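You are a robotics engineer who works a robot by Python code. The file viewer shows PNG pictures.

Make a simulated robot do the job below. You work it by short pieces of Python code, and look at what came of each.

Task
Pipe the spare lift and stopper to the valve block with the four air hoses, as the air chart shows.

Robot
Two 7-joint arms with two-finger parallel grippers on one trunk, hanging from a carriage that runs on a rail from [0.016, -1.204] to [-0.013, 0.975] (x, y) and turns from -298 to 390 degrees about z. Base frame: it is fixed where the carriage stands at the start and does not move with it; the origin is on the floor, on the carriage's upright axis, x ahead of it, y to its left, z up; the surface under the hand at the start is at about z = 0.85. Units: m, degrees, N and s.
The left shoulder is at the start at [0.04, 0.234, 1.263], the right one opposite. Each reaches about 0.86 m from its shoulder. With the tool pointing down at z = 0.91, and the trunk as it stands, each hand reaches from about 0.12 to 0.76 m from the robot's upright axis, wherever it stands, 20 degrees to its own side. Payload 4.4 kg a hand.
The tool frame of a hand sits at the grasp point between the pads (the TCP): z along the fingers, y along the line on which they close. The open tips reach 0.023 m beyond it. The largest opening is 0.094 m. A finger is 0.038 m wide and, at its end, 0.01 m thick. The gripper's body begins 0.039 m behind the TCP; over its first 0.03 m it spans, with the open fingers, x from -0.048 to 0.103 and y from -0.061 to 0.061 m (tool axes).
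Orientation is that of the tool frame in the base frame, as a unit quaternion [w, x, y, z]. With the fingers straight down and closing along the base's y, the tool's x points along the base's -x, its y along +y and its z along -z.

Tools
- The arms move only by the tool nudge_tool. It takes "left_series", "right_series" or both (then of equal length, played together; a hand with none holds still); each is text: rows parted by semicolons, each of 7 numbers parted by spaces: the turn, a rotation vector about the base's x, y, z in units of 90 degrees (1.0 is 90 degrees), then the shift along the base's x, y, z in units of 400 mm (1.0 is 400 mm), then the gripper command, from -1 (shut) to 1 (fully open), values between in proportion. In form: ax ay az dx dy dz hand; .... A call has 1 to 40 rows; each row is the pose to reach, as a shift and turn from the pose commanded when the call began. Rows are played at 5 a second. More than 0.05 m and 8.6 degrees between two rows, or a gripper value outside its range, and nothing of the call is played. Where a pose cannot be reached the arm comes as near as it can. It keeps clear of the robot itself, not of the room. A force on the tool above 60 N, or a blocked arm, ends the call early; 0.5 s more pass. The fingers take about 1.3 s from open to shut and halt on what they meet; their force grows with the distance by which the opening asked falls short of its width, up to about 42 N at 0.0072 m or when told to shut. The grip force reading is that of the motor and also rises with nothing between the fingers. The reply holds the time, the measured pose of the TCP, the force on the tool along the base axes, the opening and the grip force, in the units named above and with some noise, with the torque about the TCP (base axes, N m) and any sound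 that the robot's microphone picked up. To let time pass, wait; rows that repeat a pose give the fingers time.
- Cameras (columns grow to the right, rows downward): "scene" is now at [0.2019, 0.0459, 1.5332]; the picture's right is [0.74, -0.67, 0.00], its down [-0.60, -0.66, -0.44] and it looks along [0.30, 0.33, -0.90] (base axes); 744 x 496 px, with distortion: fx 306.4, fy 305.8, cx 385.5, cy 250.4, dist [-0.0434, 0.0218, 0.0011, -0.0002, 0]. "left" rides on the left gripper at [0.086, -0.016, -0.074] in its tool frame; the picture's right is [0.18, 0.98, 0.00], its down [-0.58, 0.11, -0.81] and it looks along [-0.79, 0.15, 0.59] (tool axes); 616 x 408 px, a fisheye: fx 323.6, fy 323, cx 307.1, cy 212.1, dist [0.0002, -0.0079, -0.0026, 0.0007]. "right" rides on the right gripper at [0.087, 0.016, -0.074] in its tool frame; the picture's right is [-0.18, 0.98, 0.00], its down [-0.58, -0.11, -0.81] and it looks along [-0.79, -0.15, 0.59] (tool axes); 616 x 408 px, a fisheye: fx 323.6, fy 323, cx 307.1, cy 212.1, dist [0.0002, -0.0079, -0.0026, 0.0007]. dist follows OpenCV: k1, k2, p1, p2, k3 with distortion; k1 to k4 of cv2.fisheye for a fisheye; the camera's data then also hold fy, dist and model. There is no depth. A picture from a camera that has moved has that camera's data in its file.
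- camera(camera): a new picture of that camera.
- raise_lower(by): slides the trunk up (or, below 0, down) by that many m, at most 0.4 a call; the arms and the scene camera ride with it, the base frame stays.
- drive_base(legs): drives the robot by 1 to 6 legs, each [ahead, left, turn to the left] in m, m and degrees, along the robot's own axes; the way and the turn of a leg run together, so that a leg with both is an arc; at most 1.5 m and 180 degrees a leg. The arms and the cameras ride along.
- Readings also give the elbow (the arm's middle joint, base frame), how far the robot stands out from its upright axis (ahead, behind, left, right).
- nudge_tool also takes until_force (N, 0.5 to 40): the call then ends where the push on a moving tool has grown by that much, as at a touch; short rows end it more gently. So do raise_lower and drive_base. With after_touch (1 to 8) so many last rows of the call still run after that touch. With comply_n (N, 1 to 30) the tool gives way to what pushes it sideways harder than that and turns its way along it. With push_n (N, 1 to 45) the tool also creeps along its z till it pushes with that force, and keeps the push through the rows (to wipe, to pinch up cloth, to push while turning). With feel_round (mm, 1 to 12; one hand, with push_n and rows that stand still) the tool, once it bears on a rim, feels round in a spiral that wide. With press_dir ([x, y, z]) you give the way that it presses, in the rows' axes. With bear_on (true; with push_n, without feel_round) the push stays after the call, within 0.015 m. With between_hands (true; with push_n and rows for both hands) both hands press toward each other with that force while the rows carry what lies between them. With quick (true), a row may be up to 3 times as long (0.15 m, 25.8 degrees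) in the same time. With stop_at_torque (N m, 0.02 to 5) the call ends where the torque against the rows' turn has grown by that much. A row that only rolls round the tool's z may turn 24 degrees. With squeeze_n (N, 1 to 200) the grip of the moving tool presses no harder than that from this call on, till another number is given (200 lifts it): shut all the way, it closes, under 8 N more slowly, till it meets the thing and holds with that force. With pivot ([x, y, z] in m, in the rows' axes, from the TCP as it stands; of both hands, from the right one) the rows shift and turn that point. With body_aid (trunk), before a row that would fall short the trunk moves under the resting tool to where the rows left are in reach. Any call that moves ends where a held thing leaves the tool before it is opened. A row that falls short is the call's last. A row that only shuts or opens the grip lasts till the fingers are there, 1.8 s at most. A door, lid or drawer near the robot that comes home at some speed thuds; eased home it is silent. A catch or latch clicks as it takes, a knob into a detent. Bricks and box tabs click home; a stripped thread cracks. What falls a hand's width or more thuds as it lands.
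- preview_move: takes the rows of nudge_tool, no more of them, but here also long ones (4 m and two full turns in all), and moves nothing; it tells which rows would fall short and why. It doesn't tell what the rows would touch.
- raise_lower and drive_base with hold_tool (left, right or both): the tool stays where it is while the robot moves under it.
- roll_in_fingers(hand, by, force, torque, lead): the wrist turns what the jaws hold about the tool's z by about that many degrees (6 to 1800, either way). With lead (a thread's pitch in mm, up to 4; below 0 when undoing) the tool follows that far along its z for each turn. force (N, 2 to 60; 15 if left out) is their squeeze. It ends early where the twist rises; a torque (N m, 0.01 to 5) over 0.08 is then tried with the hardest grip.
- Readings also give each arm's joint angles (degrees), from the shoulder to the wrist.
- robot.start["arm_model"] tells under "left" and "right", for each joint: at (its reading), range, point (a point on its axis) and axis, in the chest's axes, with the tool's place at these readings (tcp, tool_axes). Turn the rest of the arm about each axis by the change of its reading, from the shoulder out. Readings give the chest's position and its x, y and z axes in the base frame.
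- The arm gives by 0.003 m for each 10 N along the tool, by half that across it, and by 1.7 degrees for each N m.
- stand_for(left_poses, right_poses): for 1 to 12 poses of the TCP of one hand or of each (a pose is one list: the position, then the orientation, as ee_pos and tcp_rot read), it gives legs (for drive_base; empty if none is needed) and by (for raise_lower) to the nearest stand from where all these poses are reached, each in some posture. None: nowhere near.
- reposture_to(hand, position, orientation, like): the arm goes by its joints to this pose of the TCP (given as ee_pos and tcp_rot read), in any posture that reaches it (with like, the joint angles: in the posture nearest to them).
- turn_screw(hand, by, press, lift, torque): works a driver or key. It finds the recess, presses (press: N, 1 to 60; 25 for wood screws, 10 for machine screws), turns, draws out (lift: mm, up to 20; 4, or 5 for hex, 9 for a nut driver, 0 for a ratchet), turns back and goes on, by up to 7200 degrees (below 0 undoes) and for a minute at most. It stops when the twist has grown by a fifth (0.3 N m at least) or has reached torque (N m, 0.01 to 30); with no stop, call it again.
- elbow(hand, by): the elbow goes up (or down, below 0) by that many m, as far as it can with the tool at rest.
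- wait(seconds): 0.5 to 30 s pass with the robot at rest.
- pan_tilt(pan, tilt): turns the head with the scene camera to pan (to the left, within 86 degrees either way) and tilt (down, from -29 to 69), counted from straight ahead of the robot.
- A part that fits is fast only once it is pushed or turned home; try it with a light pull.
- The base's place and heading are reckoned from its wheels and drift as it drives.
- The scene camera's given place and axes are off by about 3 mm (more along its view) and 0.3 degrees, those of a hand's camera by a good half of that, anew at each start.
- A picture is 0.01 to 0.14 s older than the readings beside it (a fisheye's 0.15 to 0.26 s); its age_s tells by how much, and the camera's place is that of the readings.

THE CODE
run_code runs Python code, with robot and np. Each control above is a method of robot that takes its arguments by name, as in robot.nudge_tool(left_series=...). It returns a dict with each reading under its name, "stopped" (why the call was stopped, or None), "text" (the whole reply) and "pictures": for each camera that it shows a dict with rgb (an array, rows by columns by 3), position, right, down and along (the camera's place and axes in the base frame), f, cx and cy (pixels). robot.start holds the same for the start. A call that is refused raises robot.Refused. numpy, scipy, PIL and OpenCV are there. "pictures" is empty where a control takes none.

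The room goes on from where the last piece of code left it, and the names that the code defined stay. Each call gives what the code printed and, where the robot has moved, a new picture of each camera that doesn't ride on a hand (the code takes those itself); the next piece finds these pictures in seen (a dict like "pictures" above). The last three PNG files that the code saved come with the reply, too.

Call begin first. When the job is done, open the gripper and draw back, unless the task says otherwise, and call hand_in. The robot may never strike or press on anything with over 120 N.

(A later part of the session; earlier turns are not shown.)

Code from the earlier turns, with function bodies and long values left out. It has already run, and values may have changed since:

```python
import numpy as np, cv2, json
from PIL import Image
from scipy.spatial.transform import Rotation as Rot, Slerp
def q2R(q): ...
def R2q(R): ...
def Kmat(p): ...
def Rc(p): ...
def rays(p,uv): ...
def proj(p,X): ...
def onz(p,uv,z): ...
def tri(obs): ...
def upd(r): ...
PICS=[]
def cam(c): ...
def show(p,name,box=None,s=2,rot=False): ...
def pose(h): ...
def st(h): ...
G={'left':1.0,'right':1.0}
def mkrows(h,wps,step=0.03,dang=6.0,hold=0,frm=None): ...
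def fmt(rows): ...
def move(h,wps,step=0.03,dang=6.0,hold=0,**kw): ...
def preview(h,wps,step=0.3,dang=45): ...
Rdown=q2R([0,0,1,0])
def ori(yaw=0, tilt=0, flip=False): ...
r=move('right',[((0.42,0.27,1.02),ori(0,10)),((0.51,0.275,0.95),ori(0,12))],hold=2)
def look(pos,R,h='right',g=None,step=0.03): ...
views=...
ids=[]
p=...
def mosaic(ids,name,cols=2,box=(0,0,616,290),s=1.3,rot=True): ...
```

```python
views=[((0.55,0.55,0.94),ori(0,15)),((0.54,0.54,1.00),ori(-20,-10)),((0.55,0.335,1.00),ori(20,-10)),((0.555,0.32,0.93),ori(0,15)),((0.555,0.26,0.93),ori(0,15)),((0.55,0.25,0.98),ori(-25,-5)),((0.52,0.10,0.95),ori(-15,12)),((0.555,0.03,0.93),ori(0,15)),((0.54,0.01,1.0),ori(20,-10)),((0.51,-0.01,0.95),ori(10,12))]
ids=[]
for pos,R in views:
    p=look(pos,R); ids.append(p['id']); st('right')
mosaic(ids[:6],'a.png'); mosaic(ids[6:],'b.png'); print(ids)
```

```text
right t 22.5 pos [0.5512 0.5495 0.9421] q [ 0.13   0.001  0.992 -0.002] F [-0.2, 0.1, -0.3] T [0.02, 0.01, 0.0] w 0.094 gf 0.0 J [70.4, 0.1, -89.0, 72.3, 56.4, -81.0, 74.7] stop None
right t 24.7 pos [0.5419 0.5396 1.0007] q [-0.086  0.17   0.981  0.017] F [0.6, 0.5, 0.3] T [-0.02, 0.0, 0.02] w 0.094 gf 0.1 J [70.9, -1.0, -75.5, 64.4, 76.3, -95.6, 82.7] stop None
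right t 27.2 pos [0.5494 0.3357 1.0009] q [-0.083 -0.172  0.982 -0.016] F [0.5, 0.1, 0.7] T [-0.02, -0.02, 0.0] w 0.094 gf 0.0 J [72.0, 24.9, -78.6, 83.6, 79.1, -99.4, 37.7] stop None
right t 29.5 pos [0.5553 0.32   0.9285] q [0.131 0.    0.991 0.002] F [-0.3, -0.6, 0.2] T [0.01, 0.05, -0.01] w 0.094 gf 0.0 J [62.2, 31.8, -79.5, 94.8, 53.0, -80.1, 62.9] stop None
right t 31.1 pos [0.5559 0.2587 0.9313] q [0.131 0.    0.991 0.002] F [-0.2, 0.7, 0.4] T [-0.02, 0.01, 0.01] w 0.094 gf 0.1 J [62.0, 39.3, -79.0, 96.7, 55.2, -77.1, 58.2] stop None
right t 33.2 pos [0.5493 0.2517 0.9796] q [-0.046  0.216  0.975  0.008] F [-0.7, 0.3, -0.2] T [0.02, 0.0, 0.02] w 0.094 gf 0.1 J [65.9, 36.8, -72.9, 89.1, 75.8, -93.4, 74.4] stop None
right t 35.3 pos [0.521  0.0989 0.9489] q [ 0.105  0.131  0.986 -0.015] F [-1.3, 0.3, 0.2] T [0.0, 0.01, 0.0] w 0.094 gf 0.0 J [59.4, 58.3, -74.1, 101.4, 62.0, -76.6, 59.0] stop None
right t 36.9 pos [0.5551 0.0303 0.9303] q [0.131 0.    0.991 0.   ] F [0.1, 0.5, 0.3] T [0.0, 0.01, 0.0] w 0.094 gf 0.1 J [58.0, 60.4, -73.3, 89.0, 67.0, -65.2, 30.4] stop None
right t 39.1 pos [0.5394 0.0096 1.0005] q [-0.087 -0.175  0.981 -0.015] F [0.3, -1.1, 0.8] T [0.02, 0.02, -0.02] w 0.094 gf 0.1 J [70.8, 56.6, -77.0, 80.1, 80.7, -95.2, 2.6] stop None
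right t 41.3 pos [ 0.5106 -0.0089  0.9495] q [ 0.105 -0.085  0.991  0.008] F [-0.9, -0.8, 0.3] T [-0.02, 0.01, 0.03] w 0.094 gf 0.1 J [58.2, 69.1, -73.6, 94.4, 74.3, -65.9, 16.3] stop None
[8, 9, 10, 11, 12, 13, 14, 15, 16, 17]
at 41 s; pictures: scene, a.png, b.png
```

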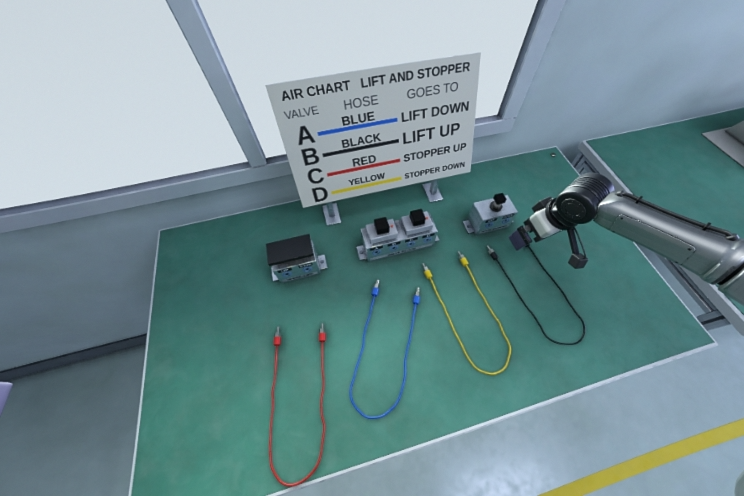

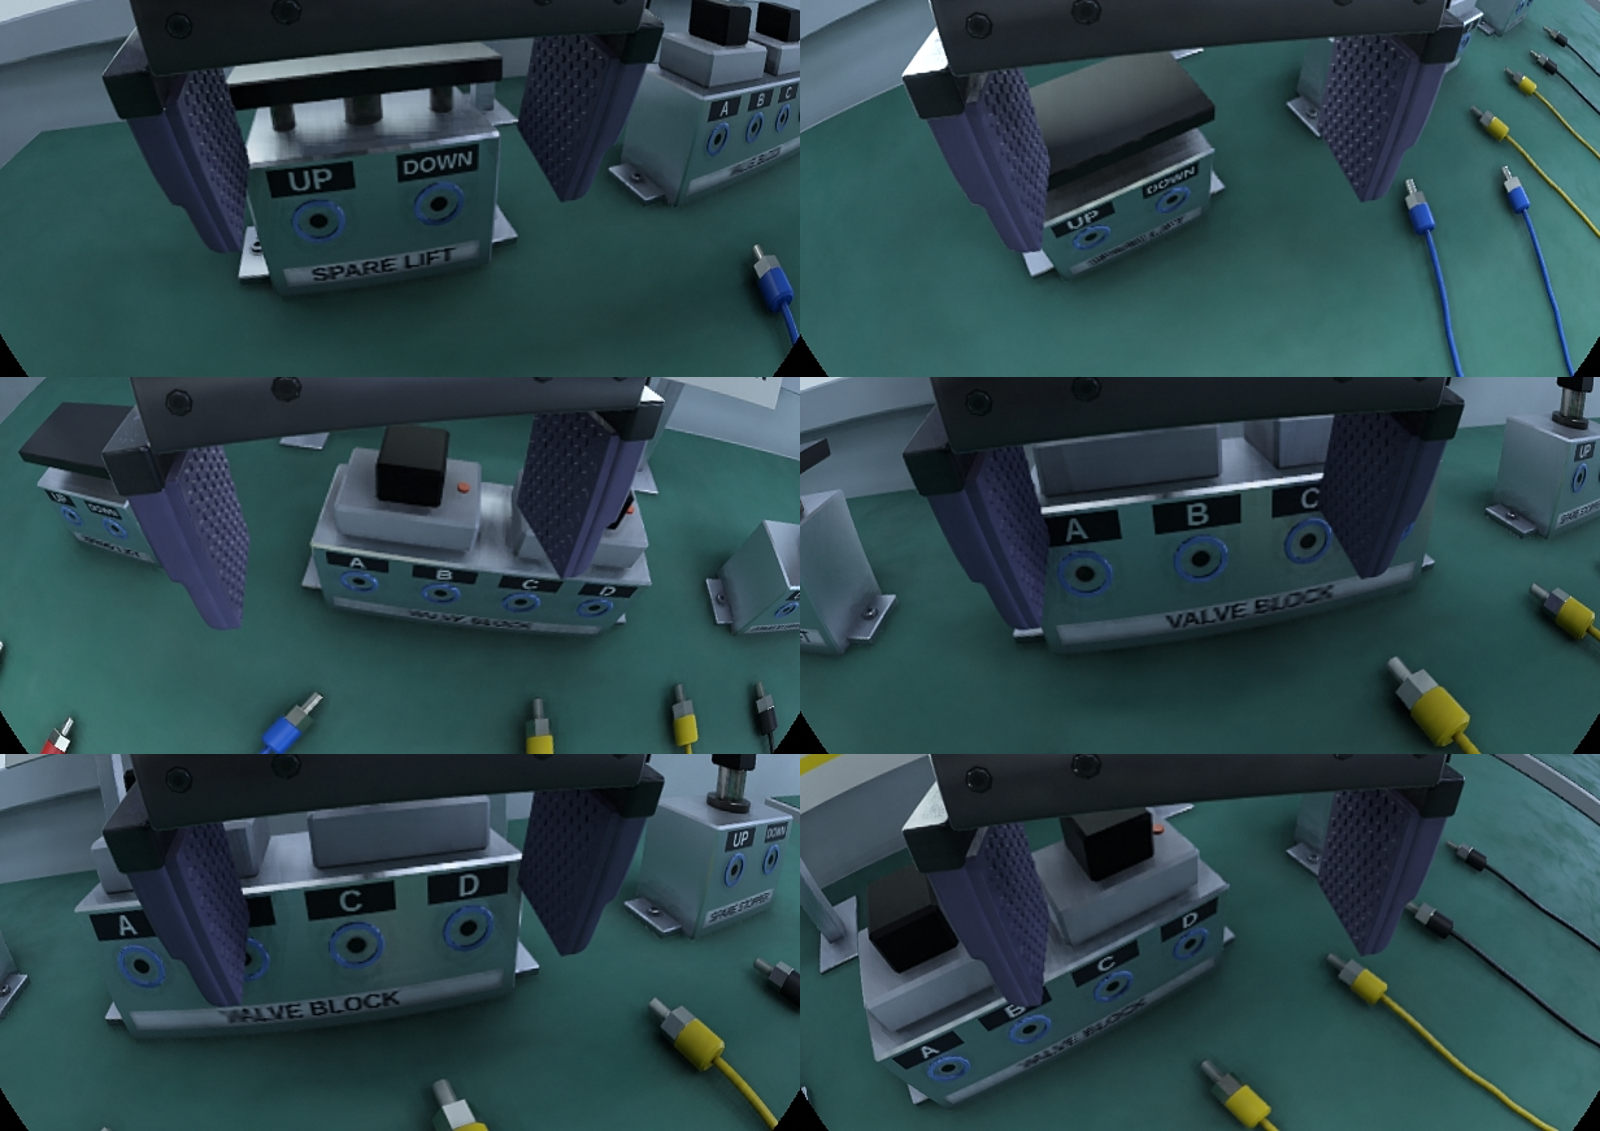

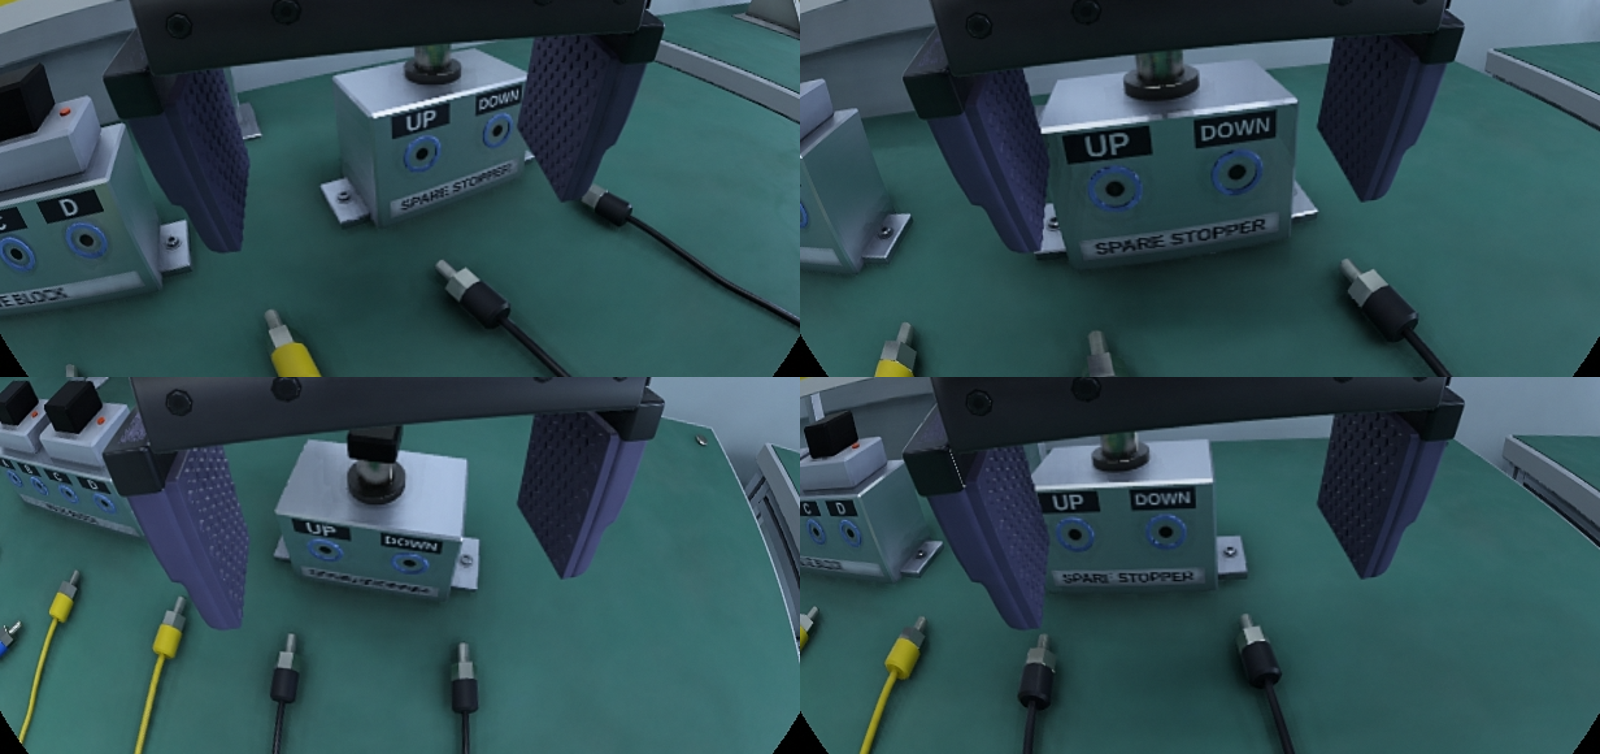

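```python
def m2uv(X,Y,s=1.3,box=(0,0,616,290)):
    w=int((box[2]-box[0])*s); h=int((box[3]-box[1])*s)
    return np.array([box[2]-(X%w)/s-0.5,box[3]-(Y%h)/s-0.5])
raw={2:dict(),3:dict(A=(281,177),B=(368,164),C=(453,154),SU=(721,101),SD=(752,96),LD=(21,197)),
4:dict(LU=(869,190),LD=(936,186),A=(1257,150),D=(1449,117)),
5:dict(LD=(297,539),A=(623,532),B=(689,527),C=(744,522),D=(786,519)),
6:dict(LU=(1134,541),LD=(1231,533),A=(1493,501),B=(1534,494),C=(1567,487)),
7:dict(LU=(421,909),A=(713,855),B=(744,848)),
8:dict(LU=(318,220),LD=(439,204),A=(718,139),B=(754,128)),
9:dict(LU=(1091,238),LD=(1172,199)),
10:dict(A=(358,581),B=(441,593),C=(520,602),D=(595,607)),
11:dict(A=(1085,574),B=(1200,558),C=(1308,540)),
12:dict(A=(141,966),C=(356,945),D=(468,928),SU=(735,869),SD=(772,858)),
13:dict(A=(948,1069),B=(1029,1029),C=(1112,986),D=(1190,944)),
14:dict(C=(16,254),D=(87,240),SU=(422,153),SD=(497,130)),
15:dict(SU=(1115,188),SD=(1237,172)),
16:dict(SU=(325,549),SD=(409,563),D=(102,502)),
17:dict(SU=(1075,534),SD=(1166,531),D=(848,532))}
def darkc(p,uv,r=6):
    g=p['rgb'].astype(float).mean(2)
    u,v=uv
    for it in range(3):
        ui,vi=int(round(u)),int(round(v))
        sub=g[vi-r-1:vi+r+2,ui-r-1:ui+r+2]
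        if sub.shape!=(2*r+3,2*r+3): return np.array(uv)
        yy,xx=np.mgrid[vi-r-1:vi+r+2,ui-r-1:ui+r+2]
        m=np.hypot(xx-u,yy-v)<=r+0.5
        lo=sub[m].min(); hi=np.percentile(sub[m],70)
        w=np.clip(((lo+hi)/2+0.15*(hi-lo)-sub)/(0.3*(hi-lo)),0,1)*m
        u=(w*xx).sum()/w.sum(); v=(w*yy).sum()/w.sum()
    return np.array([u,v])
OBS=[]
for i,d in raw.items():
    for n,xy in d.items():
        uv0=m2uv(*xy); 
        dist=np.linalg.norm(PICS[i]['position']-np.array([0.61,{'A':.35,'B':.31,'C':.27,'D':.23,'LU':.58,'LD':.53,'SU':.06,'SD':.01}[n],0.89]))
        uv=darkc(PICS[i],uv0,int(round(323*0.0052/dist))+0); OBS.append((i,n,uv))
        if np.linalg.norm(uv-uv0)>1.2: print('shift',i,n,uv-uv0)
for n,xy in dict(B=(495,543),C=(643,525),D=(786,505),SU=(1166,437),SD=(1228,425)).items():
    uv0=np.array([616-xy[0]/2.2-.5,408-xy[1]/2.2-.5]); OBS.append((2,n,darkc(PICS[2],uv0,7 if len(n)==1 else 4)))
names=['LU','LD','A','B','C','D','SU','SD']
P0={}
for n in names:
    X,res=tri([(PICS[i],uv) for i,m,uv in OBS if m==n]); P0[n]=X
    print(n,X,np.abs(res).max(),np.sqrt(np.mean(np.square(res))))
for p in PICS[2:]:
    R=q2R(p['q']); print(p['id'],R.inv().apply(p['position']-p['tcp']),np.degrees((R.inv()*Rot.from_matrix(Rc(p))).as_rotvec()))
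```

```text
shift 3 B [-0.7713 -1.7399]
shift 3 C [-1.2033  0.1963]
shift 3 SU [-1.9537 -1.0595]
shift 3 SD [-2.0312  0.725 ]
shift 3 LD [-0.9715 -0.8471]
shift 4 D [-1.8328 -0.7018]
shift 5 B [-0.725  -1.0414]
shift 5 C [-0.576  -1.4689]
shift 6 LU [-0.5903 -1.0915]
shift 6 LD [-1.0022 -1.0164]
shift 6 B [-1.9351 -0.6533]
shift 6 C [-1.3653 -1.3956]
shift 7 A [-2.2032 -0.8962]
shift 7 B [-1.6802 -1.1079]
shift 8 A [-1.6958 -0.2529]
shift 8 B [-2.0293 -0.0092]
shift 10 A [-1.3859 -0.9518]
shift 10 C [-1.5789 -0.904 ]
shift 10 D [-0.4903 -1.3442]
shift 11 B [-1.0457 -0.7489]
shift 12 SU [-1.5551 -0.8343]
shift 12 SD [-1.2831 -0.9856]
shift 13 C [-2.1494 -0.9317]
shift 13 D [-2.0035 -0.2041]
shift 16 D [-2.1629 -1.1182]
shift 17 D [-1.9635 -1.0079]
LU [0.5835 0.5776 0.8908] 1.9 0.9648834126463155
LD [0.5825 0.5293 0.8916] 1.4 0.7745966692414834
A [0.5849 0.3599 0.8919] 1.8 0.7576278769950325
B [0.5856 0.3156 0.8919] 1.1 0.6337717780610516
C [0.586  0.2715 0.8918] 2.5 1.0208928554075705
D [0.587  0.2274 0.8913] 2.2 0.7571877794400365
SU [0.5886 0.0572 0.8921] 1.5 0.8084376466811949
SD [0.5888 0.0094 0.8925] 1.6 0.8362330502232702
2 [ 0.0871  0.0164 -0.0735] [-38.9039 -47.0081  92.458 ]
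3 [ 0.0867  0.0154 -0.0751] [-38.851  -46.6888  92.2512]
4 [ 0.0864  0.0154 -0.0731] [-38.7495 -46.8229  92.4348]
5 [ 0.0861  0.0155 -0.0738] [-38.8878 -46.6566  92.3665]
6 [ 0.0864  0.0145 -0.0736] [-38.8745 -46.706   92.2656]
7 [ 0.0849  0.0171 -0.0743] [-38.9704 -46.759   92.3344]
8 [ 0.0851  0.0149 -0.072 ] [-38.9187 -46.6981  92.2542]
9 [ 0.0863  0.016  -0.0737] [-38.8777 -46.9248  92.278 ]
10 [ 0.0864  0.0163 -0.0756] [-38.7988 -46.9324  92.3843]
11 [ 0.0863  0.016  -0.0742] [-38.7293 -46.7071  92.3332]
12 [ 0.087   0.0168 -0.0735] [-38.6955 -46.6342  92.1873]
13 [ 0.0852  0.0158 -0.0721] [-38.899  -46.9628  92.293 ]
14 [ 0.086   0.0169 -0.0731] [-38.7403 -46.805   92.2281]
15 [ 0.0872  0.0151 -0.0728] [-38.6892 -46.8248  92.3308]
16 [ 0.0869  0.0159 -0.0744] [-38.6931 -46.8379  92.2956]
17 [ 0.0869  0.0155 -0.0745] [-38.7884 -46.7566  92.2728]
at 41 s; pictures: none, as the robot has not moved
```

```python
for i in range(6):
    r=robot.camera(camera='right'); p=r['pictures']['right']
    print(p['position'],p['along'],list(r.keys()) if i==0 else '')
for i in range(6):
    r=upd(robot.wait(seconds=0.5)); print(r['right_ee_pos'],r['right_tcp_rot'],r['right_wrist_force'],r['right_joint angles'],r['chest position'])
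print(r['text'])
```

```text
[ 0.4088 -0.0106  1.0041] [ 0.9109  0.006  -0.4125] ['stopped', 'text', 'taken', 'pictures']
[ 0.4088 -0.0106  1.0041] [ 0.9109  0.006  -0.4125] 
[ 0.4088 -0.0106  1.0041] [ 0.9109  0.006  -0.4125] 
[ 0.4088 -0.0106  1.0041] [ 0.9109  0.006  -0.4125] 
[ 0.4088 -0.0106  1.0041] [ 0.9109  0.006  -0.4125] 
[ 0.4088 -0.0106  1.0041] [ 0.9109  0.006  -0.4125] 
[0.5107, -0.0088, 0.9496] [0.105, -0.085, 0.991, 0.008] [0.1, 0.0, 0.6] [58.2, 69.1, -73.6, 94.4, 74.4, -65.9, 16.3] [-0.0068, 0.4525, 1.2637]
[0.5107, -0.0088, 0.9496] [0.105, -0.085, 0.991, 0.008] [-0.6, -0.6, -0.1] [58.2, 69.1, -73.6, 94.4, 74.4, -65.9, 16.3] [-0.0068, 0.4525, 1.2637]
[0.5107, -0.0088, 0.9496] [0.105, -0.085, 0.991, 0.008] [-0.2, 0.2, 0.5] [58.2, 69.1, -73.6, 94.4, 74.4, -65.9, 16.3] [-0.0068, 0.4525, 1.2637]
[0.5107, -0.0088, 0.9496] [0.105, -0.085, 0.991, 0.008] [0.5, 0.1, -0.1] [58.2, 69.1, -73.6, 94.4, 74.4, -65.9, 16.3] [-0.0068, 0.4525, 1.2637]
[0.5107, -0.0088, 0.9496] [0.105, -0.085, 0.991, 0.008] [-0.3, 0.0, -1.0] [58.2, 69.1, -73.6, 94.4, 74.4, -65.9, 16.3] [-0.0068, 0.4525, 1.2637]
[0.5107, -0.0088, 0.9496] [0.105, -0.085, 0.991, 0.008] [0.5, 0.2, 0.4] [58.2, 69.1, -73.6, 94.4, 74.4, -65.9, 16.3] [-0.0068, 0.4525, 1.2637]
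time_s: 44.3
left_ee_pos: [0.3497, 0.8829, 1.1957]
left_tcp_rot: [0.0, 0.0, 1.0, -0.001]
left_wrist_force: [-0.2, -0.2, -0.2]
left_mean force: [-0.26, 0.05, -0.4]
left_ft_torque: [-0.01, -0.01, -0.01]
left_gripper_width: 0.0939
left_gripper_force: 0.0
left_joint angles: [38.8, 78.3, -15.2, 124.4, 96.2, -115.0, 41.2]
left_elbow: [0.1072, 1.0513, 1.2144]
right_ee_pos: [0.5107, -0.0088, 0.9496]
right_tcp_rot: [0.105, -0.085, 0.991, 0.008]
right_wrist_force: [0.5, 0.2, 0.4]
right_mean force: [0.12, 0.1, -0.59]
right_ft_torque: [0.0, 0.02, 0.01]
right_gripper_width: 0.094
right_gripper_force: 0.0
right_joint angles: [58.2, 69.1, -73.6, 94.4, 74.4, -65.9, 16.3]
right_elbow: [0.1768, -0.1227, 1.1859]
trunk travel left (down, up): [-0.4, 0.37]
robot x, y, heading: [-0.0075, 0.4516, -0.1]
stands out: [0.554, 0.094, 0.677, 0.644]
chest position: [-0.0068, 0.4525, 1.2637]
chest axes: [[1.0, 0.0013, 0.0], [-0.0013, 1.0, 0.0], [0.0, 0.0, 1.0]]
head pan, tilt: [-15.0, 60.0]
at 44 s; pictures: scene
```

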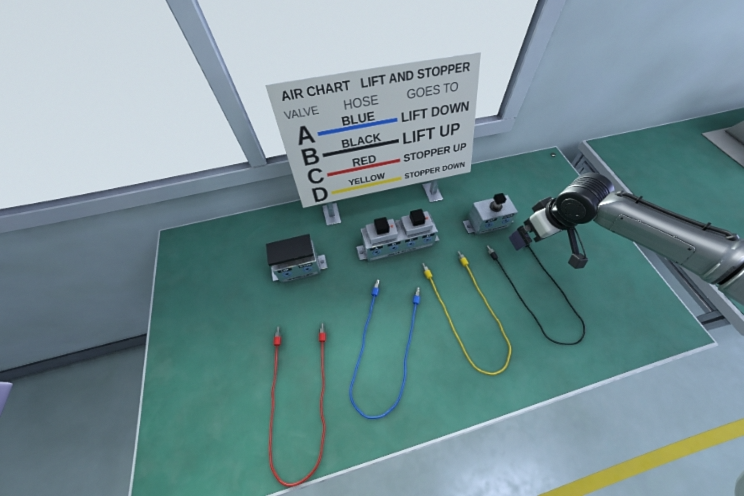

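```python
from scipy.optimize import least_squares
Ts=np.array([q2R(p['q']).inv().apply(p['position']-p['tcp']) for p in PICS[2:18]])
Rm=Rot.concatenate([q2R(p['q']).inv()*Rot.from_matrix(Rc(p)) for p in PICS[2:18]]).mean()
tm=Ts.mean(0); print(tm,Ts.std(0),Rm.as_matrix().T)
def corr(p,x,mode='cam'):
    if mode=='cam':
        R=Rot.from_matrix(Rc(p)); pos=p['position']
    else:
        R=q2R(p['q'])*Rm; pos=p['tcp']+q2R(p['q']).apply(tm)
    Rt=R*Rm.inv()
    M=(R*Rot.from_rotvec(x[3:6])).as_matrix()
    q=dict(p); q['position']=pos+Rt.apply(x[:3]); q['right'],q['down'],q['along']=M.T
    return q
def ba(mode):
    def f(x):
        cs={i:corr(PICS[i],x[:6],mode) for i in set(o[0] for o in OBS)}
        r=[(proj(cs[i],x[6+3*names.index(n):9+3*names.index(n)])[0]-uv)/0.5 for i,n,uv in OBS]
        return np.r_[np.concatenate(r),x[:3]/0.0015,x[3:6]/0.003]
    x0=np.r_[np.zeros(6),np.concatenate([P0[n] for n in names])]
    s=least_squares(f,x0,loss='soft_l1',x_scale=0.001)
    cov=np.linalg.inv(s.jac.T@s.jac)
    print(mode,'rms',np.sqrt(np.mean((s.fun[:-6]*0.5)**2)),s.x[:3]*1000,np.degrees(s.x[3:6]),'sd',np.sqrt(np.diag(cov))[:9]*1000)
    print(s.x[6:].reshape(-1,3)); return s
s1=ba('cam'); s2=ba('tcp')
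for (i,n,uv),r in zip(OBS,s1.fun[:-6].reshape(-1,2)*.5): print(i,n,np.round(r,1),end=' | ')
```

```text
[ 0.0863  0.0158 -0.0737] [0.0007 0.0007 0.0009] [[-0.1842  0.9829  0.0003]
 [-0.5813 -0.1087 -0.8064]
 [-0.7926 -0.1487  0.5913]]
cam rms 0.6908901849973836 [-0.1698 -0.7374 -0.0052] [0.1811 0.2665 0.1765] sd [0.4699 0.4131 0.7553 2.3297 1.1015 0.7612 0.8216 0.4323 0.8277]
[[0.5831 0.5777 0.8909]
 [0.5823 0.5299 0.8914]
 [0.5854 0.3603 0.8909]
 [0.5863 0.3161 0.8906]
 [0.5863 0.2721 0.891 ]
 [0.5868 0.2282 0.8911]
 [0.5891 0.0578 0.8909]
 [0.5897 0.0098 0.8908]]
tcp rms 0.8901934135179377 [ 0.6152 -0.3624 -0.8966] [-0.1023  0.3194  0.0705] sd [0.5039 0.429  0.7797 2.3098 1.2061 0.6857 0.6996 0.4312 0.8456]
[[0.5809 0.5785 0.893 ]
 [0.5822 0.5305 0.8925]
 [0.5843 0.3605 0.8929]
 [0.5849 0.3164 0.8928]
 [0.5859 0.2724 0.8925]
 [0.5865 0.2284 0.8929]
 [0.5885 0.0581 0.8935]
 [0.5891 0.0103 0.8937]]
3 A [1.  0.5] | 3 B [1.3 0.4] | 3 C [1.4 0.5] | 3 SU [1.1 0.2] | 3 SD [1.1 0.1] | 3 LD [-1.   0.4] | 4 LU [-1.1  0.6] | 4 LD [0.2 0.1] | 4 A [0.2 0.4] | 4 D [-0.2  0.8] | 5 LD [-0.1  0.3] | 5 A [0.1 0.5] | 5 B [-0.1  0.5] | 5 C [0.3 0.7] | 5 D [-0.   0.9] | 6 LU [ 0.7 -0.5] | 6 LD [ 1.  -1.1] | 6 A [ 0.2 -0.8] | 6 B [ 0.9 -0.8] | 6 C [-0.2 -0.7] | 7 LU [-2.5 -0.3] | 7 A [-0.3 -0.2] | 7 B [-0.3  0.1] | 8 LU [0.1 1.1] | 8 LD [-0.3  0.3] | 8 A [-0.1  0.8] | 8 B [-0.2  1. ] | 9 LU [ 0.1 -0.5] | 9 LD [-0.1 -1.6] | 10 A [-0.2 -0.4] | 10 B [-0.1  0.1] | 10 C [ 0.2 -0.4] | 10 D [ 0.5 -0.5] | 11 A [-0.1 -0.6] | 11 B [-0.2 -0.6] | 11 C [-0.7 -0.3] | 12 A [-2.6 -0. ] | 12 C [-1.8 -0.1] | 12 D [-1.2 -0.2] | 12 SU [ 0.1 -0.3] | 12 SD [ 0.3 -0.6] | 13 A [ 0.2 -0.2] | 13 B [-0.2  0.2] | 13 C [0.6 0.5] | 13 D [0.8 0.2] | 14 C [0.4 0.2] | 14 D [1.1 0. ] | 14 SU [-0.1  0.2] | 14 SD [-0.2  0.5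] | 15 SU [-0.1  0.3] | 15 SD [-0.3  0.3] | 16 SU [0.2 0.3] | 16 SD [0.5 0.2] | 16 D [-0.4  0.6] | 17 SU [ 0.2 -1.7] | 17 SD [ 0.1 -1.7] | 17 D [-0.2 -1. ] | 2 B [ 0.  -0.7] | 2 C [-0.  -0.5] | 2 D [-0.1 -0.4] | 2 SU [-1.2 -0.1] | 2 SD [-0.7  0. ] |
at 44 s; pictures: none, as the robot has not moved
```

```python
def fused(p,wc=0.65):
    R1=Rot.from_matrix(Rc(p)); R2=q2R(p['q'])*Rm
    R=R1*Rot.from_rotvec((R1.inv()*R2).as_rotvec()*(1-wc))
    pos=wc*p['position']+(1-wc)*(p['tcp']+q2R(p['q']).apply(tm))
    return pos,R
def corr(p,x,e=np.zeros(6)):
    pos,R=fused(p); Rt=R*Rm.inv()
    M=(R*Rot.from_rotvec(x[3:6]+e[3:])).as_matrix()
    q=dict(p); q['position']=pos+Rt.apply(x[:3])+e[:3]; q['right'],q['down'],q['along']=M.T
    return q
vid=sorted(set(o[0] for o in OBS))
def f(x):
    E=x[30:].reshape(-1,6)
    cs={i:corr(PICS[i],x[:6],E[k]) for k,i in enumerate(vid)}
    r=[(proj(cs[i],x[6+3*names.index(n):9+3*names.index(n)])[0]-uv)/0.3 for i,n,uv in OBS]
    return np.r_[np.concatenate(r),x[:3]/0.0015,x[3:6]/0.003,(E[:,:3]/0.0004).ravel(),(E[:,3:]/0.0015).ravel()]
s=least_squares(f,np.r_[s1.x,np.zeros(6*len(vid))],loss='soft_l1',x_scale=0.001)
print(np.sqrt(np.mean((s.fun[:2*len(OBS)]*.3)**2)),s.x[:3]*1000,np.degrees(s.x[3:6])); print(s.x[6:30].reshape(-1,3)); print(s.x[30:].reshape(-1,6).std(0))
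print(np.sqrt(np.diag(np.linalg.inv(s.jac.T@s.jac)))[:12]*1000)
XM=s.x[:6].copy(); PORT={n:s.x[6+3*k:9+3*k].copy() for k,n in enumerate(names)}
EV={i:s.x[30:].reshape(-1,6)[k] for k,i in enumerate(vid)}
def C(i):
    p=PICS[i] if isinstance(i,(int,np.integer)) else i
    return corr(p,XM,EV.get(p['id'],np.zeros(6))) if p['name']=='right' else p
def ortho(p,o,ex,ey,w,h,res=0.00025):
    # o: centre; ex: picture right; ey: picture down
    nx,ny=int(w/res),int(h/res)
    xx,yy=np.meshgrid((np.arange(nx)-nx/2+.5)*res,(np.arange(ny)-ny/2+.5)*res)
    X=np.array(o)+xx.reshape(-1,1)*np.array(ex)+yy.reshape(-1,1)*np.array(ey)
    uv=proj(p,X).astype(np.float32)
    return cv2.remap(p['rgb'],uv[:,0].reshape(ny,nx),uv[:,1].reshape(ny,nx),cv2.INTER_CUBIC)
def grid(im,res,stepmm=10):
    im=im.copy(); ny,nx=im.shape[:2]; k=stepmm/1000/res
    ov=im.copy()
    for j in range(-50,51):
        x=int(round(nx/2+j*k)); y=int(round(ny/2+j*k)); c=(255,255,0) if j==0 else (255,255,255)
        cv2.line(ov,(x,0),(x,ny),c,1); cv2.line(ov,(0,y),(nx,y),c,1)
    return cv2.addWeighted(ov,0.35,im,0.65,0)
# tips & sleeve ends of plugs
for nm,obs in dict(y1tip=[(3,(521,253)),(4,(1456,211)),(10,(539,702)),(11,(1396,661)),(12,(442,1084)),(13,(1207,1066))],
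                   k1tip=[(14,(441,264)),(15,(1097,334)),(16,(291,636)),(17,(1044,636))],
                   k1rear=[(14,(504,320)),(16,(283,700)),(17,(1034,704))],
                   y1rear=[(3,(564,315)),(4,(1504,255))],
                   corner=[(14,(378,225)),(15,(1074,268)),(16,(301,588))],
                   top=[(14,(374,117)),(16,(276,515))]).items():
    print(nm,*tri([(C(i),m2uv(*xy)) for i,xy in obs]))
Image.fromarray(np.vstack([grid(ortho(C(3),(0.5855,0.29,0.905),(0,-1,0),(0,0,-1),0.3,0.13,0.0002),0.0002),grid(ortho(C(16),(0.53,0.02,0.86),(0,-1,0),(-1,0,0),0.3,0.1,0.0002),0.0002)])).save('a.png')
```

```text
0.14871329842112474 [ 0.023  -0.5523 -0.0832] [-0.0083  0.206   0.1136]
[[0.5827 0.578  0.8914]
 [0.5829 0.5299 0.8918]
 [0.5853 0.3599 0.8917]
 [0.5859 0.3159 0.8917]
 [0.5862 0.2719 0.8919]
 [0.5869 0.2279 0.8918]
 [0.5893 0.0576 0.8918]
 [0.5898 0.0097 0.8919]]
[0.0004 0.0003 0.0003 0.0007 0.0006 0.0005]
[0.6712 0.7347 0.9347 2.1948 1.2381 1.0053 0.8053 0.7999 0.9951 0.7516 0.7796 0.9551]
y1tip [0.541  0.2508 0.8581] [array([0.1, 0.2]), array([-0.6,  0.8]), array([0. , 0.1]), array([ 0.9, -1.2]), array([ 0.3, -1.4]), array([-0.1,  0.9])]
k1tip [0.5464 0.0708 0.8589] [array([-0.3,  0.6]), array([ 1. , -0.6]), array([-0.6,  0.4]), array([ 0.3, -0.6])]
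k1rear [0.5063 0.0646 0.8572] [array([1.4, 1.1]), array([-0.1, -1.3]), array([-0.2, -0.1])]
y1rear [0.4996 0.2472 0.8566] [array([-0.1, -0.4]), array([0.1, 0.3])]
corner [0.5867 0.0813 0.8533] [array([-6.1, -3. ]), array([-1.2, -2.7]), array([3.3, 6.5])]
top [0.5883 0.0821 0.9189] [array([-0.5, -0.5]), array([0.2, 0.5])]
at 44 s; pictures: a.png
```

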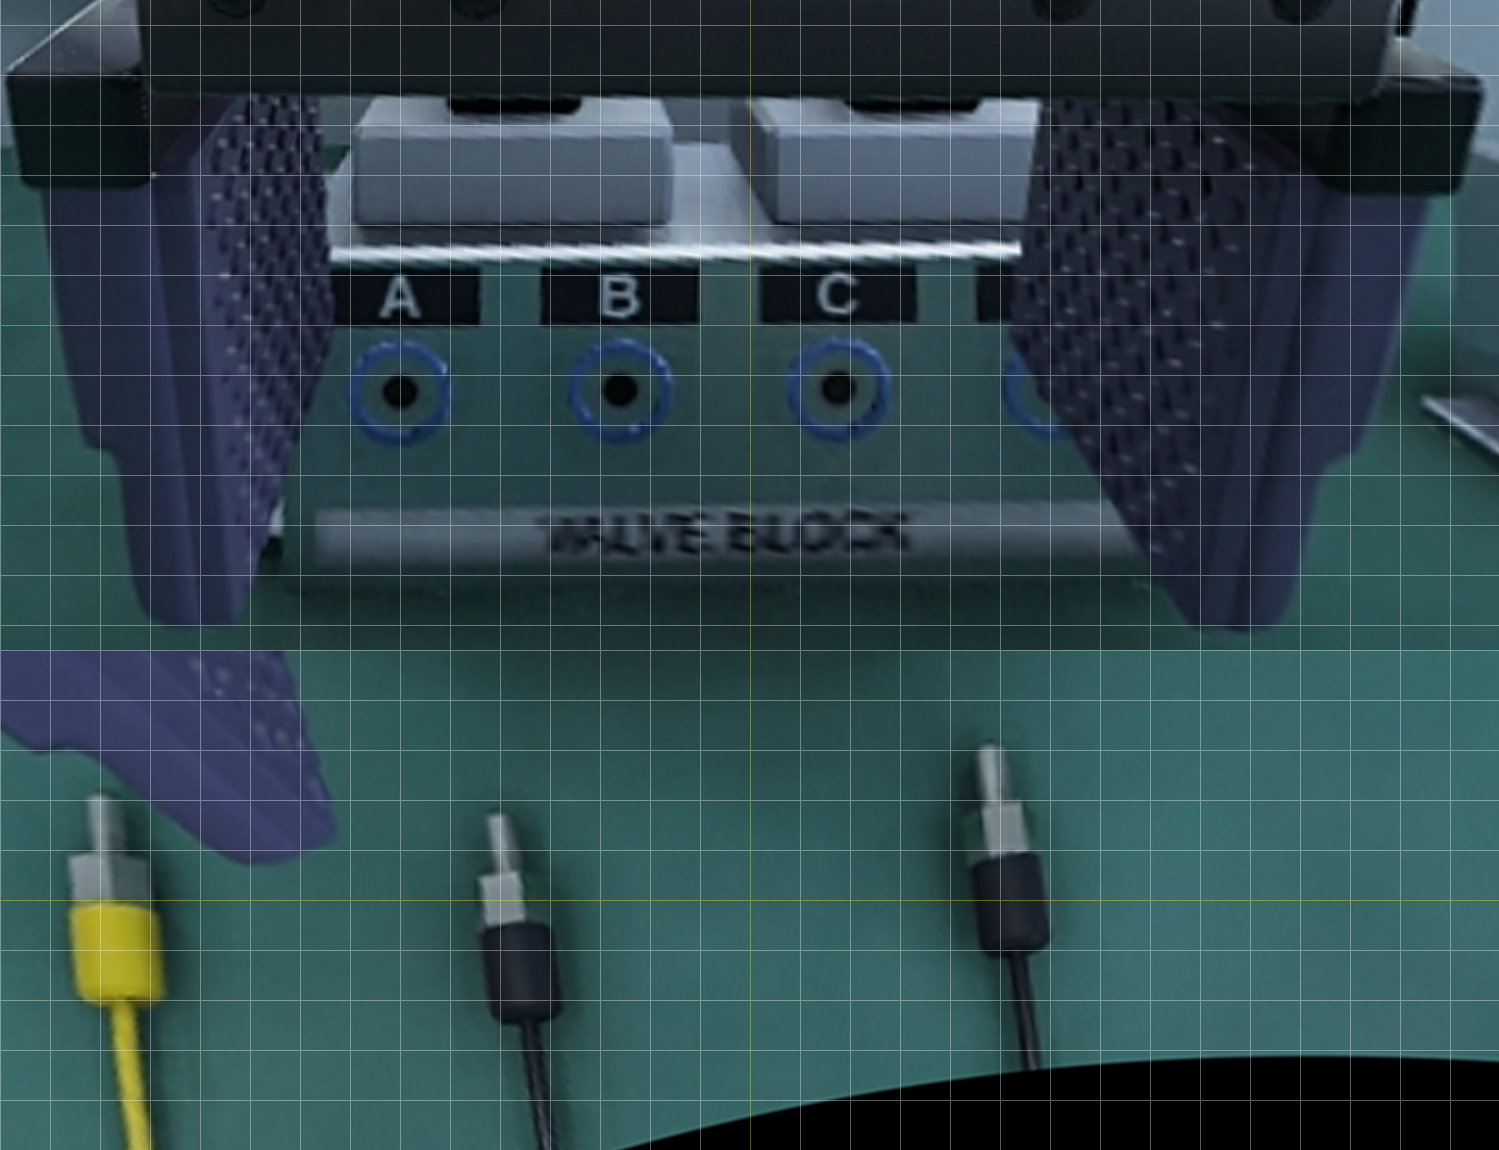

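```python
move('right',[((0.45,0.1,1.0),ori(0,10)),((0.42,0.40,1.0),ori(0,0))]); st('right')
print(preview('left',[((0.40,0.75,1.1),ori(-45,20)),((0.42,0.60,1.03),ori(-90,45))]))
sc=cam('scene')
Image.fromarray(grid(ortho(PICS[-1],(0.45,0.33,0.855),(0,-1,0),(-1,0,0),1.1,0.7,0.0008),0.0008,100)).save('a.png')
```

```text
right t 48.1 pos [0.4197 0.3991 1.0017] q [ 0.001  0.001  1.    -0.001] F [0.1, -1.1, 0.0] T [-0.01, -0.02, -0.01] w 0.094 gf 0.1 J [65.7, 26.1, -78.6, 113.7, 69.9, -98.7, 84.0] stop None
every row is in reach
at 48 s; pictures: scene, a.png
```

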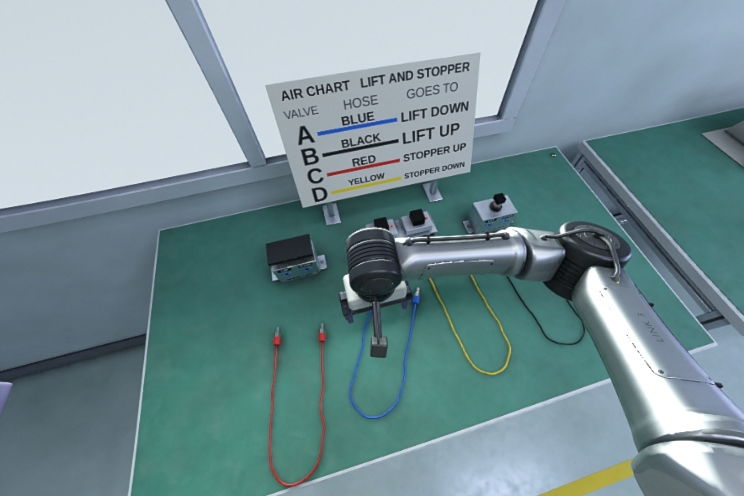

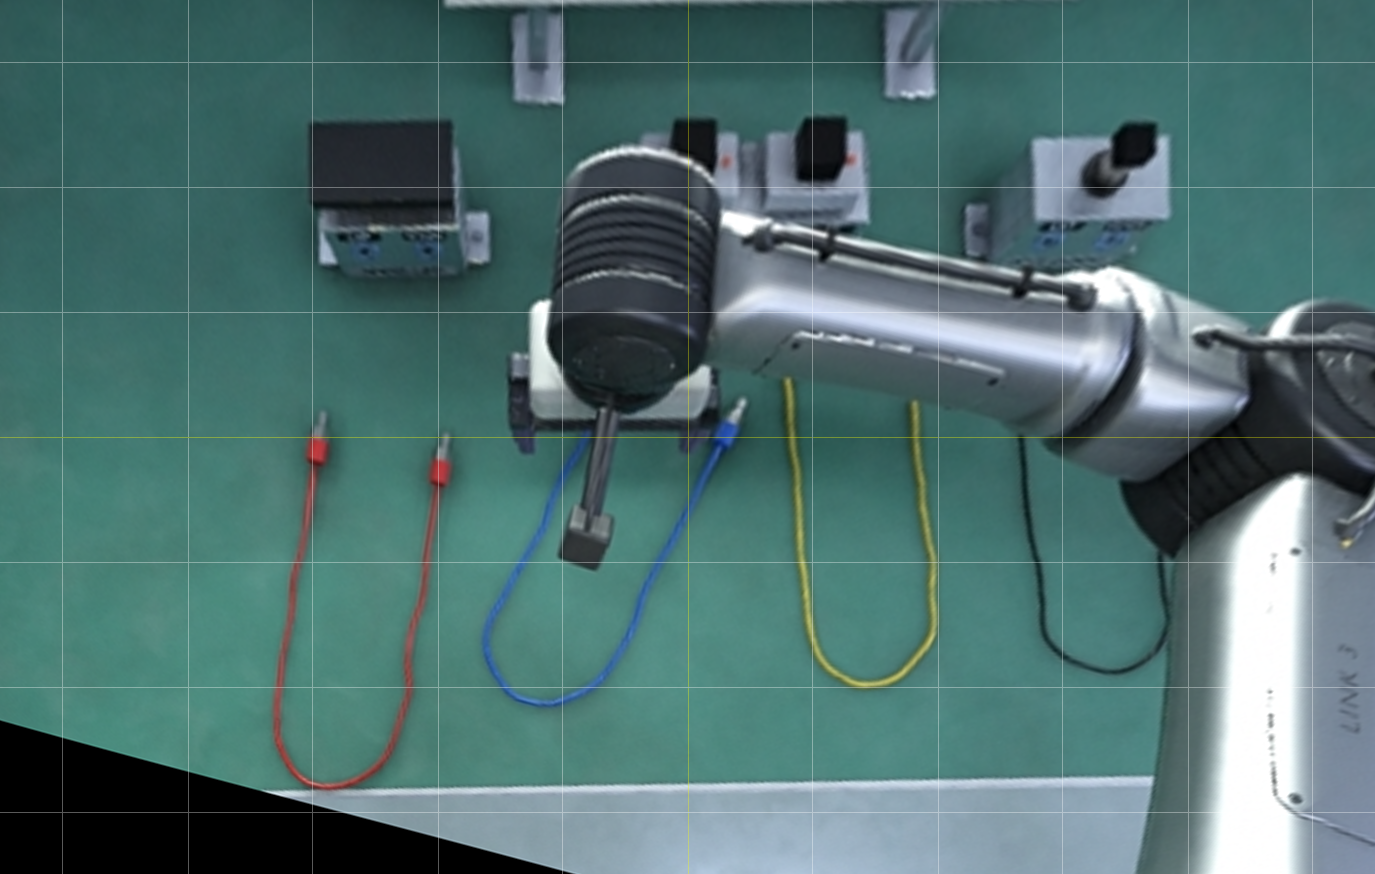

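```python
move('left',[((0.40,0.75,1.1),ori(-45,20)),((0.42,0.57,1.02),ori(-90,45))],hold=1); st('left')
move('right',[(None,None,-0.4)],hold=4); upd(robot.wait(seconds=0.5)); st('right')
p=cam('left'); show(p,'a.png',None,2,rot=True)
pr,Rr=pose('right')
Image.fromarray(grid(ortho(p,pr+np.array([0,0.02,0]),(-1,0,0),(0,0,-1),0.26,0.18,0.0002),0.0002)).save('b.png')
```

```text
left t 52.3 pos [0.4204 0.572  1.0194] q [ 0.27   0.652  0.655 -0.27 ] F [0.8, -1.1, 0.8] T [0.02, 0.0, 0.01] w 0.0939 gf 0.1 J [33.6, 41.2, -40.0, 119.9, 82.4, -74.7, -34.5] stop None
right t 55.0 pos [0.419  0.4003 1.001 ] q [0.001 0.    1.    0.   ] F [-1.0, -0.7, 0.1] T [-0.03, -0.02, 0.0] w 0.0278 gf 0.1 J [65.7, 26.2, -78.6, 113.8, 70.0, -98.7, 83.9] stop None
at 55 s; pictures: scene, a.png, b.png
```

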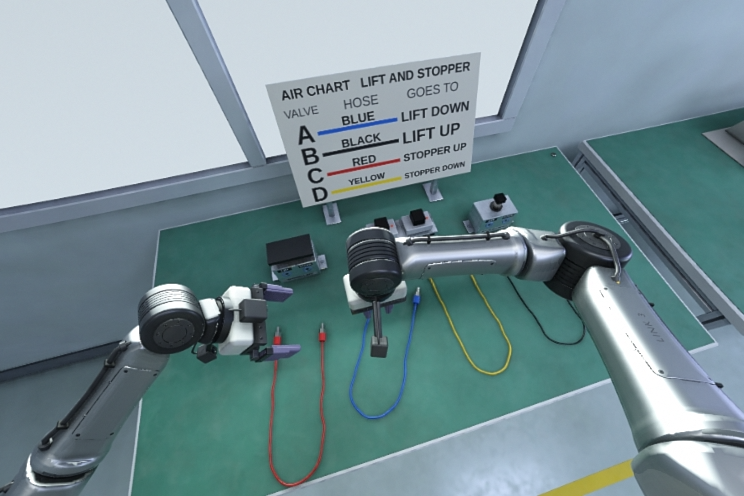

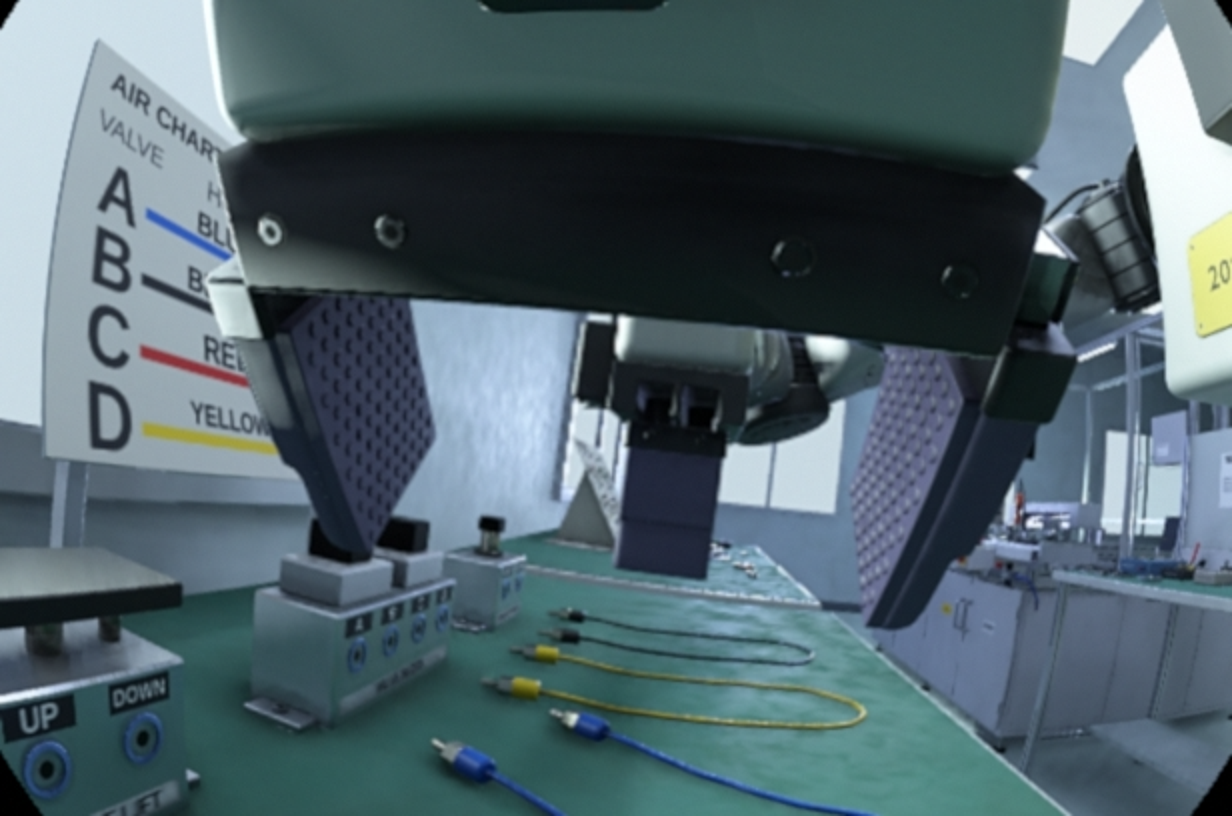

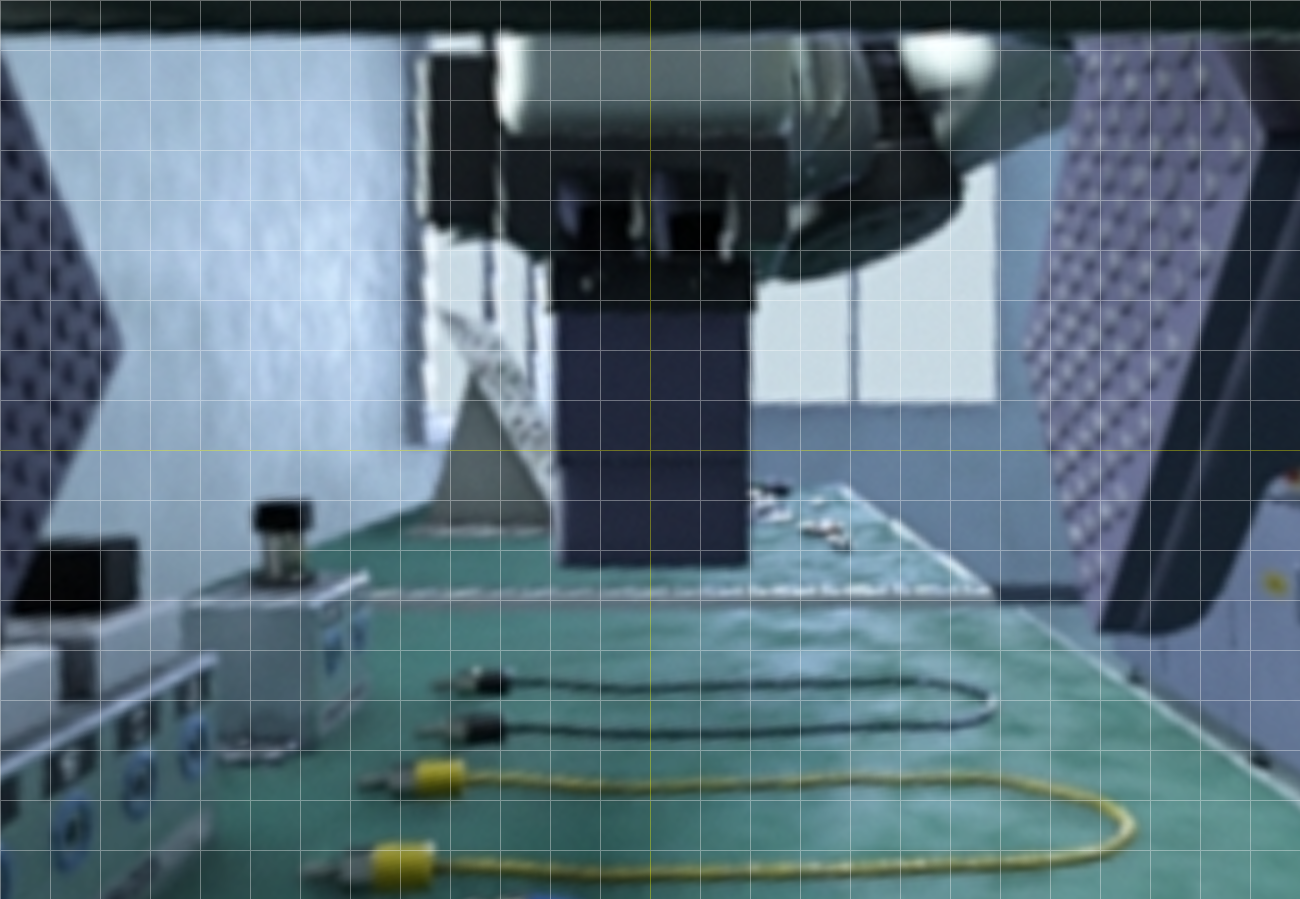

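```python
def l2uv(X,Y,s=2): return np.array([616-X/s-.5,408-Y/s-.5])
LP=PICS[-1]
for nm,obs in dict(plateFR=[(C(8),m2uv(502,56)),(C(9),m2uv(1215,104)),(C(3),m2uv(63,70)),(LP,l2uv(182,583))],
   sol1FL=[(C(10),m2uv(378,460)),(C(13),m2uv(900,938)),(LP,l2uv(352,525))],
   sol1FR=[(C(10),m2uv(444,467))  ,(C(6),m2uv(1534,388))],
   sol2FR=[(C(13),m2uv(1154,818)),(C(6),m2uv(1595,383)),(C(17),m2uv(858,421))],
   headFL=[(C(3),m2uv(722,3)),(C(4),m2uv(1570,5)),(C(2),l2uv(1183,262,2.2)),(C(16),m2uv(348,436))],
   valveFR=[(C(3),m2uv(383,66)),(C(11),m2uv(1221,428)),(C(10),m2uv(478,520))],
   ).items():
    print(nm,*tri(obs))
Image.fromarray(np.vstack([grid(ortho(LP,(0.585,0.315,0.92),(-1,0,0),(0,0,-1),0.2,0.14,0.0002),0.0002),grid(ortho(LP,(0.585,0.51,0.92),(-1,0,0),(0,0,-1),0.2,0.1,0.0002),0.0002)])).save('b.png')
```

```text
plateFR [0.6057 0.4914 0.9441] [array([-8.4,  1.7]), array([-1.9, 19. ]), array([  8.4, -19.6]), array([3.9, 2.4])]
sol1FL [0.6036 0.3479 0.9623] [array([-8.7, -6.1]), array([13.8,  4.8]), array([-0.2, -1.7])]
sol1FR [0.6049 0.3237 0.9631] [array([-1.2, -4. ]), array([1.5, 2.2])]
sol2FR [0.6163 0.2237 0.9601] [array([-6.2, 16. ]), array([ 3. , -6.7]), array([ 6., -1.])]
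headFL [0.6147 0.0463 0.9602] [array([-1.4, -0.6]), array([-3.7, -2.3]), array([5.2, 0.5]), array([-0.5,  4.7])]
valveFR [0.6022 0.3039 0.9372] [array([0.6, 0.1]), array([ 2. , -0.2]), array([-2.1, -0.7])]
at 55 s; pictures: b.png
```

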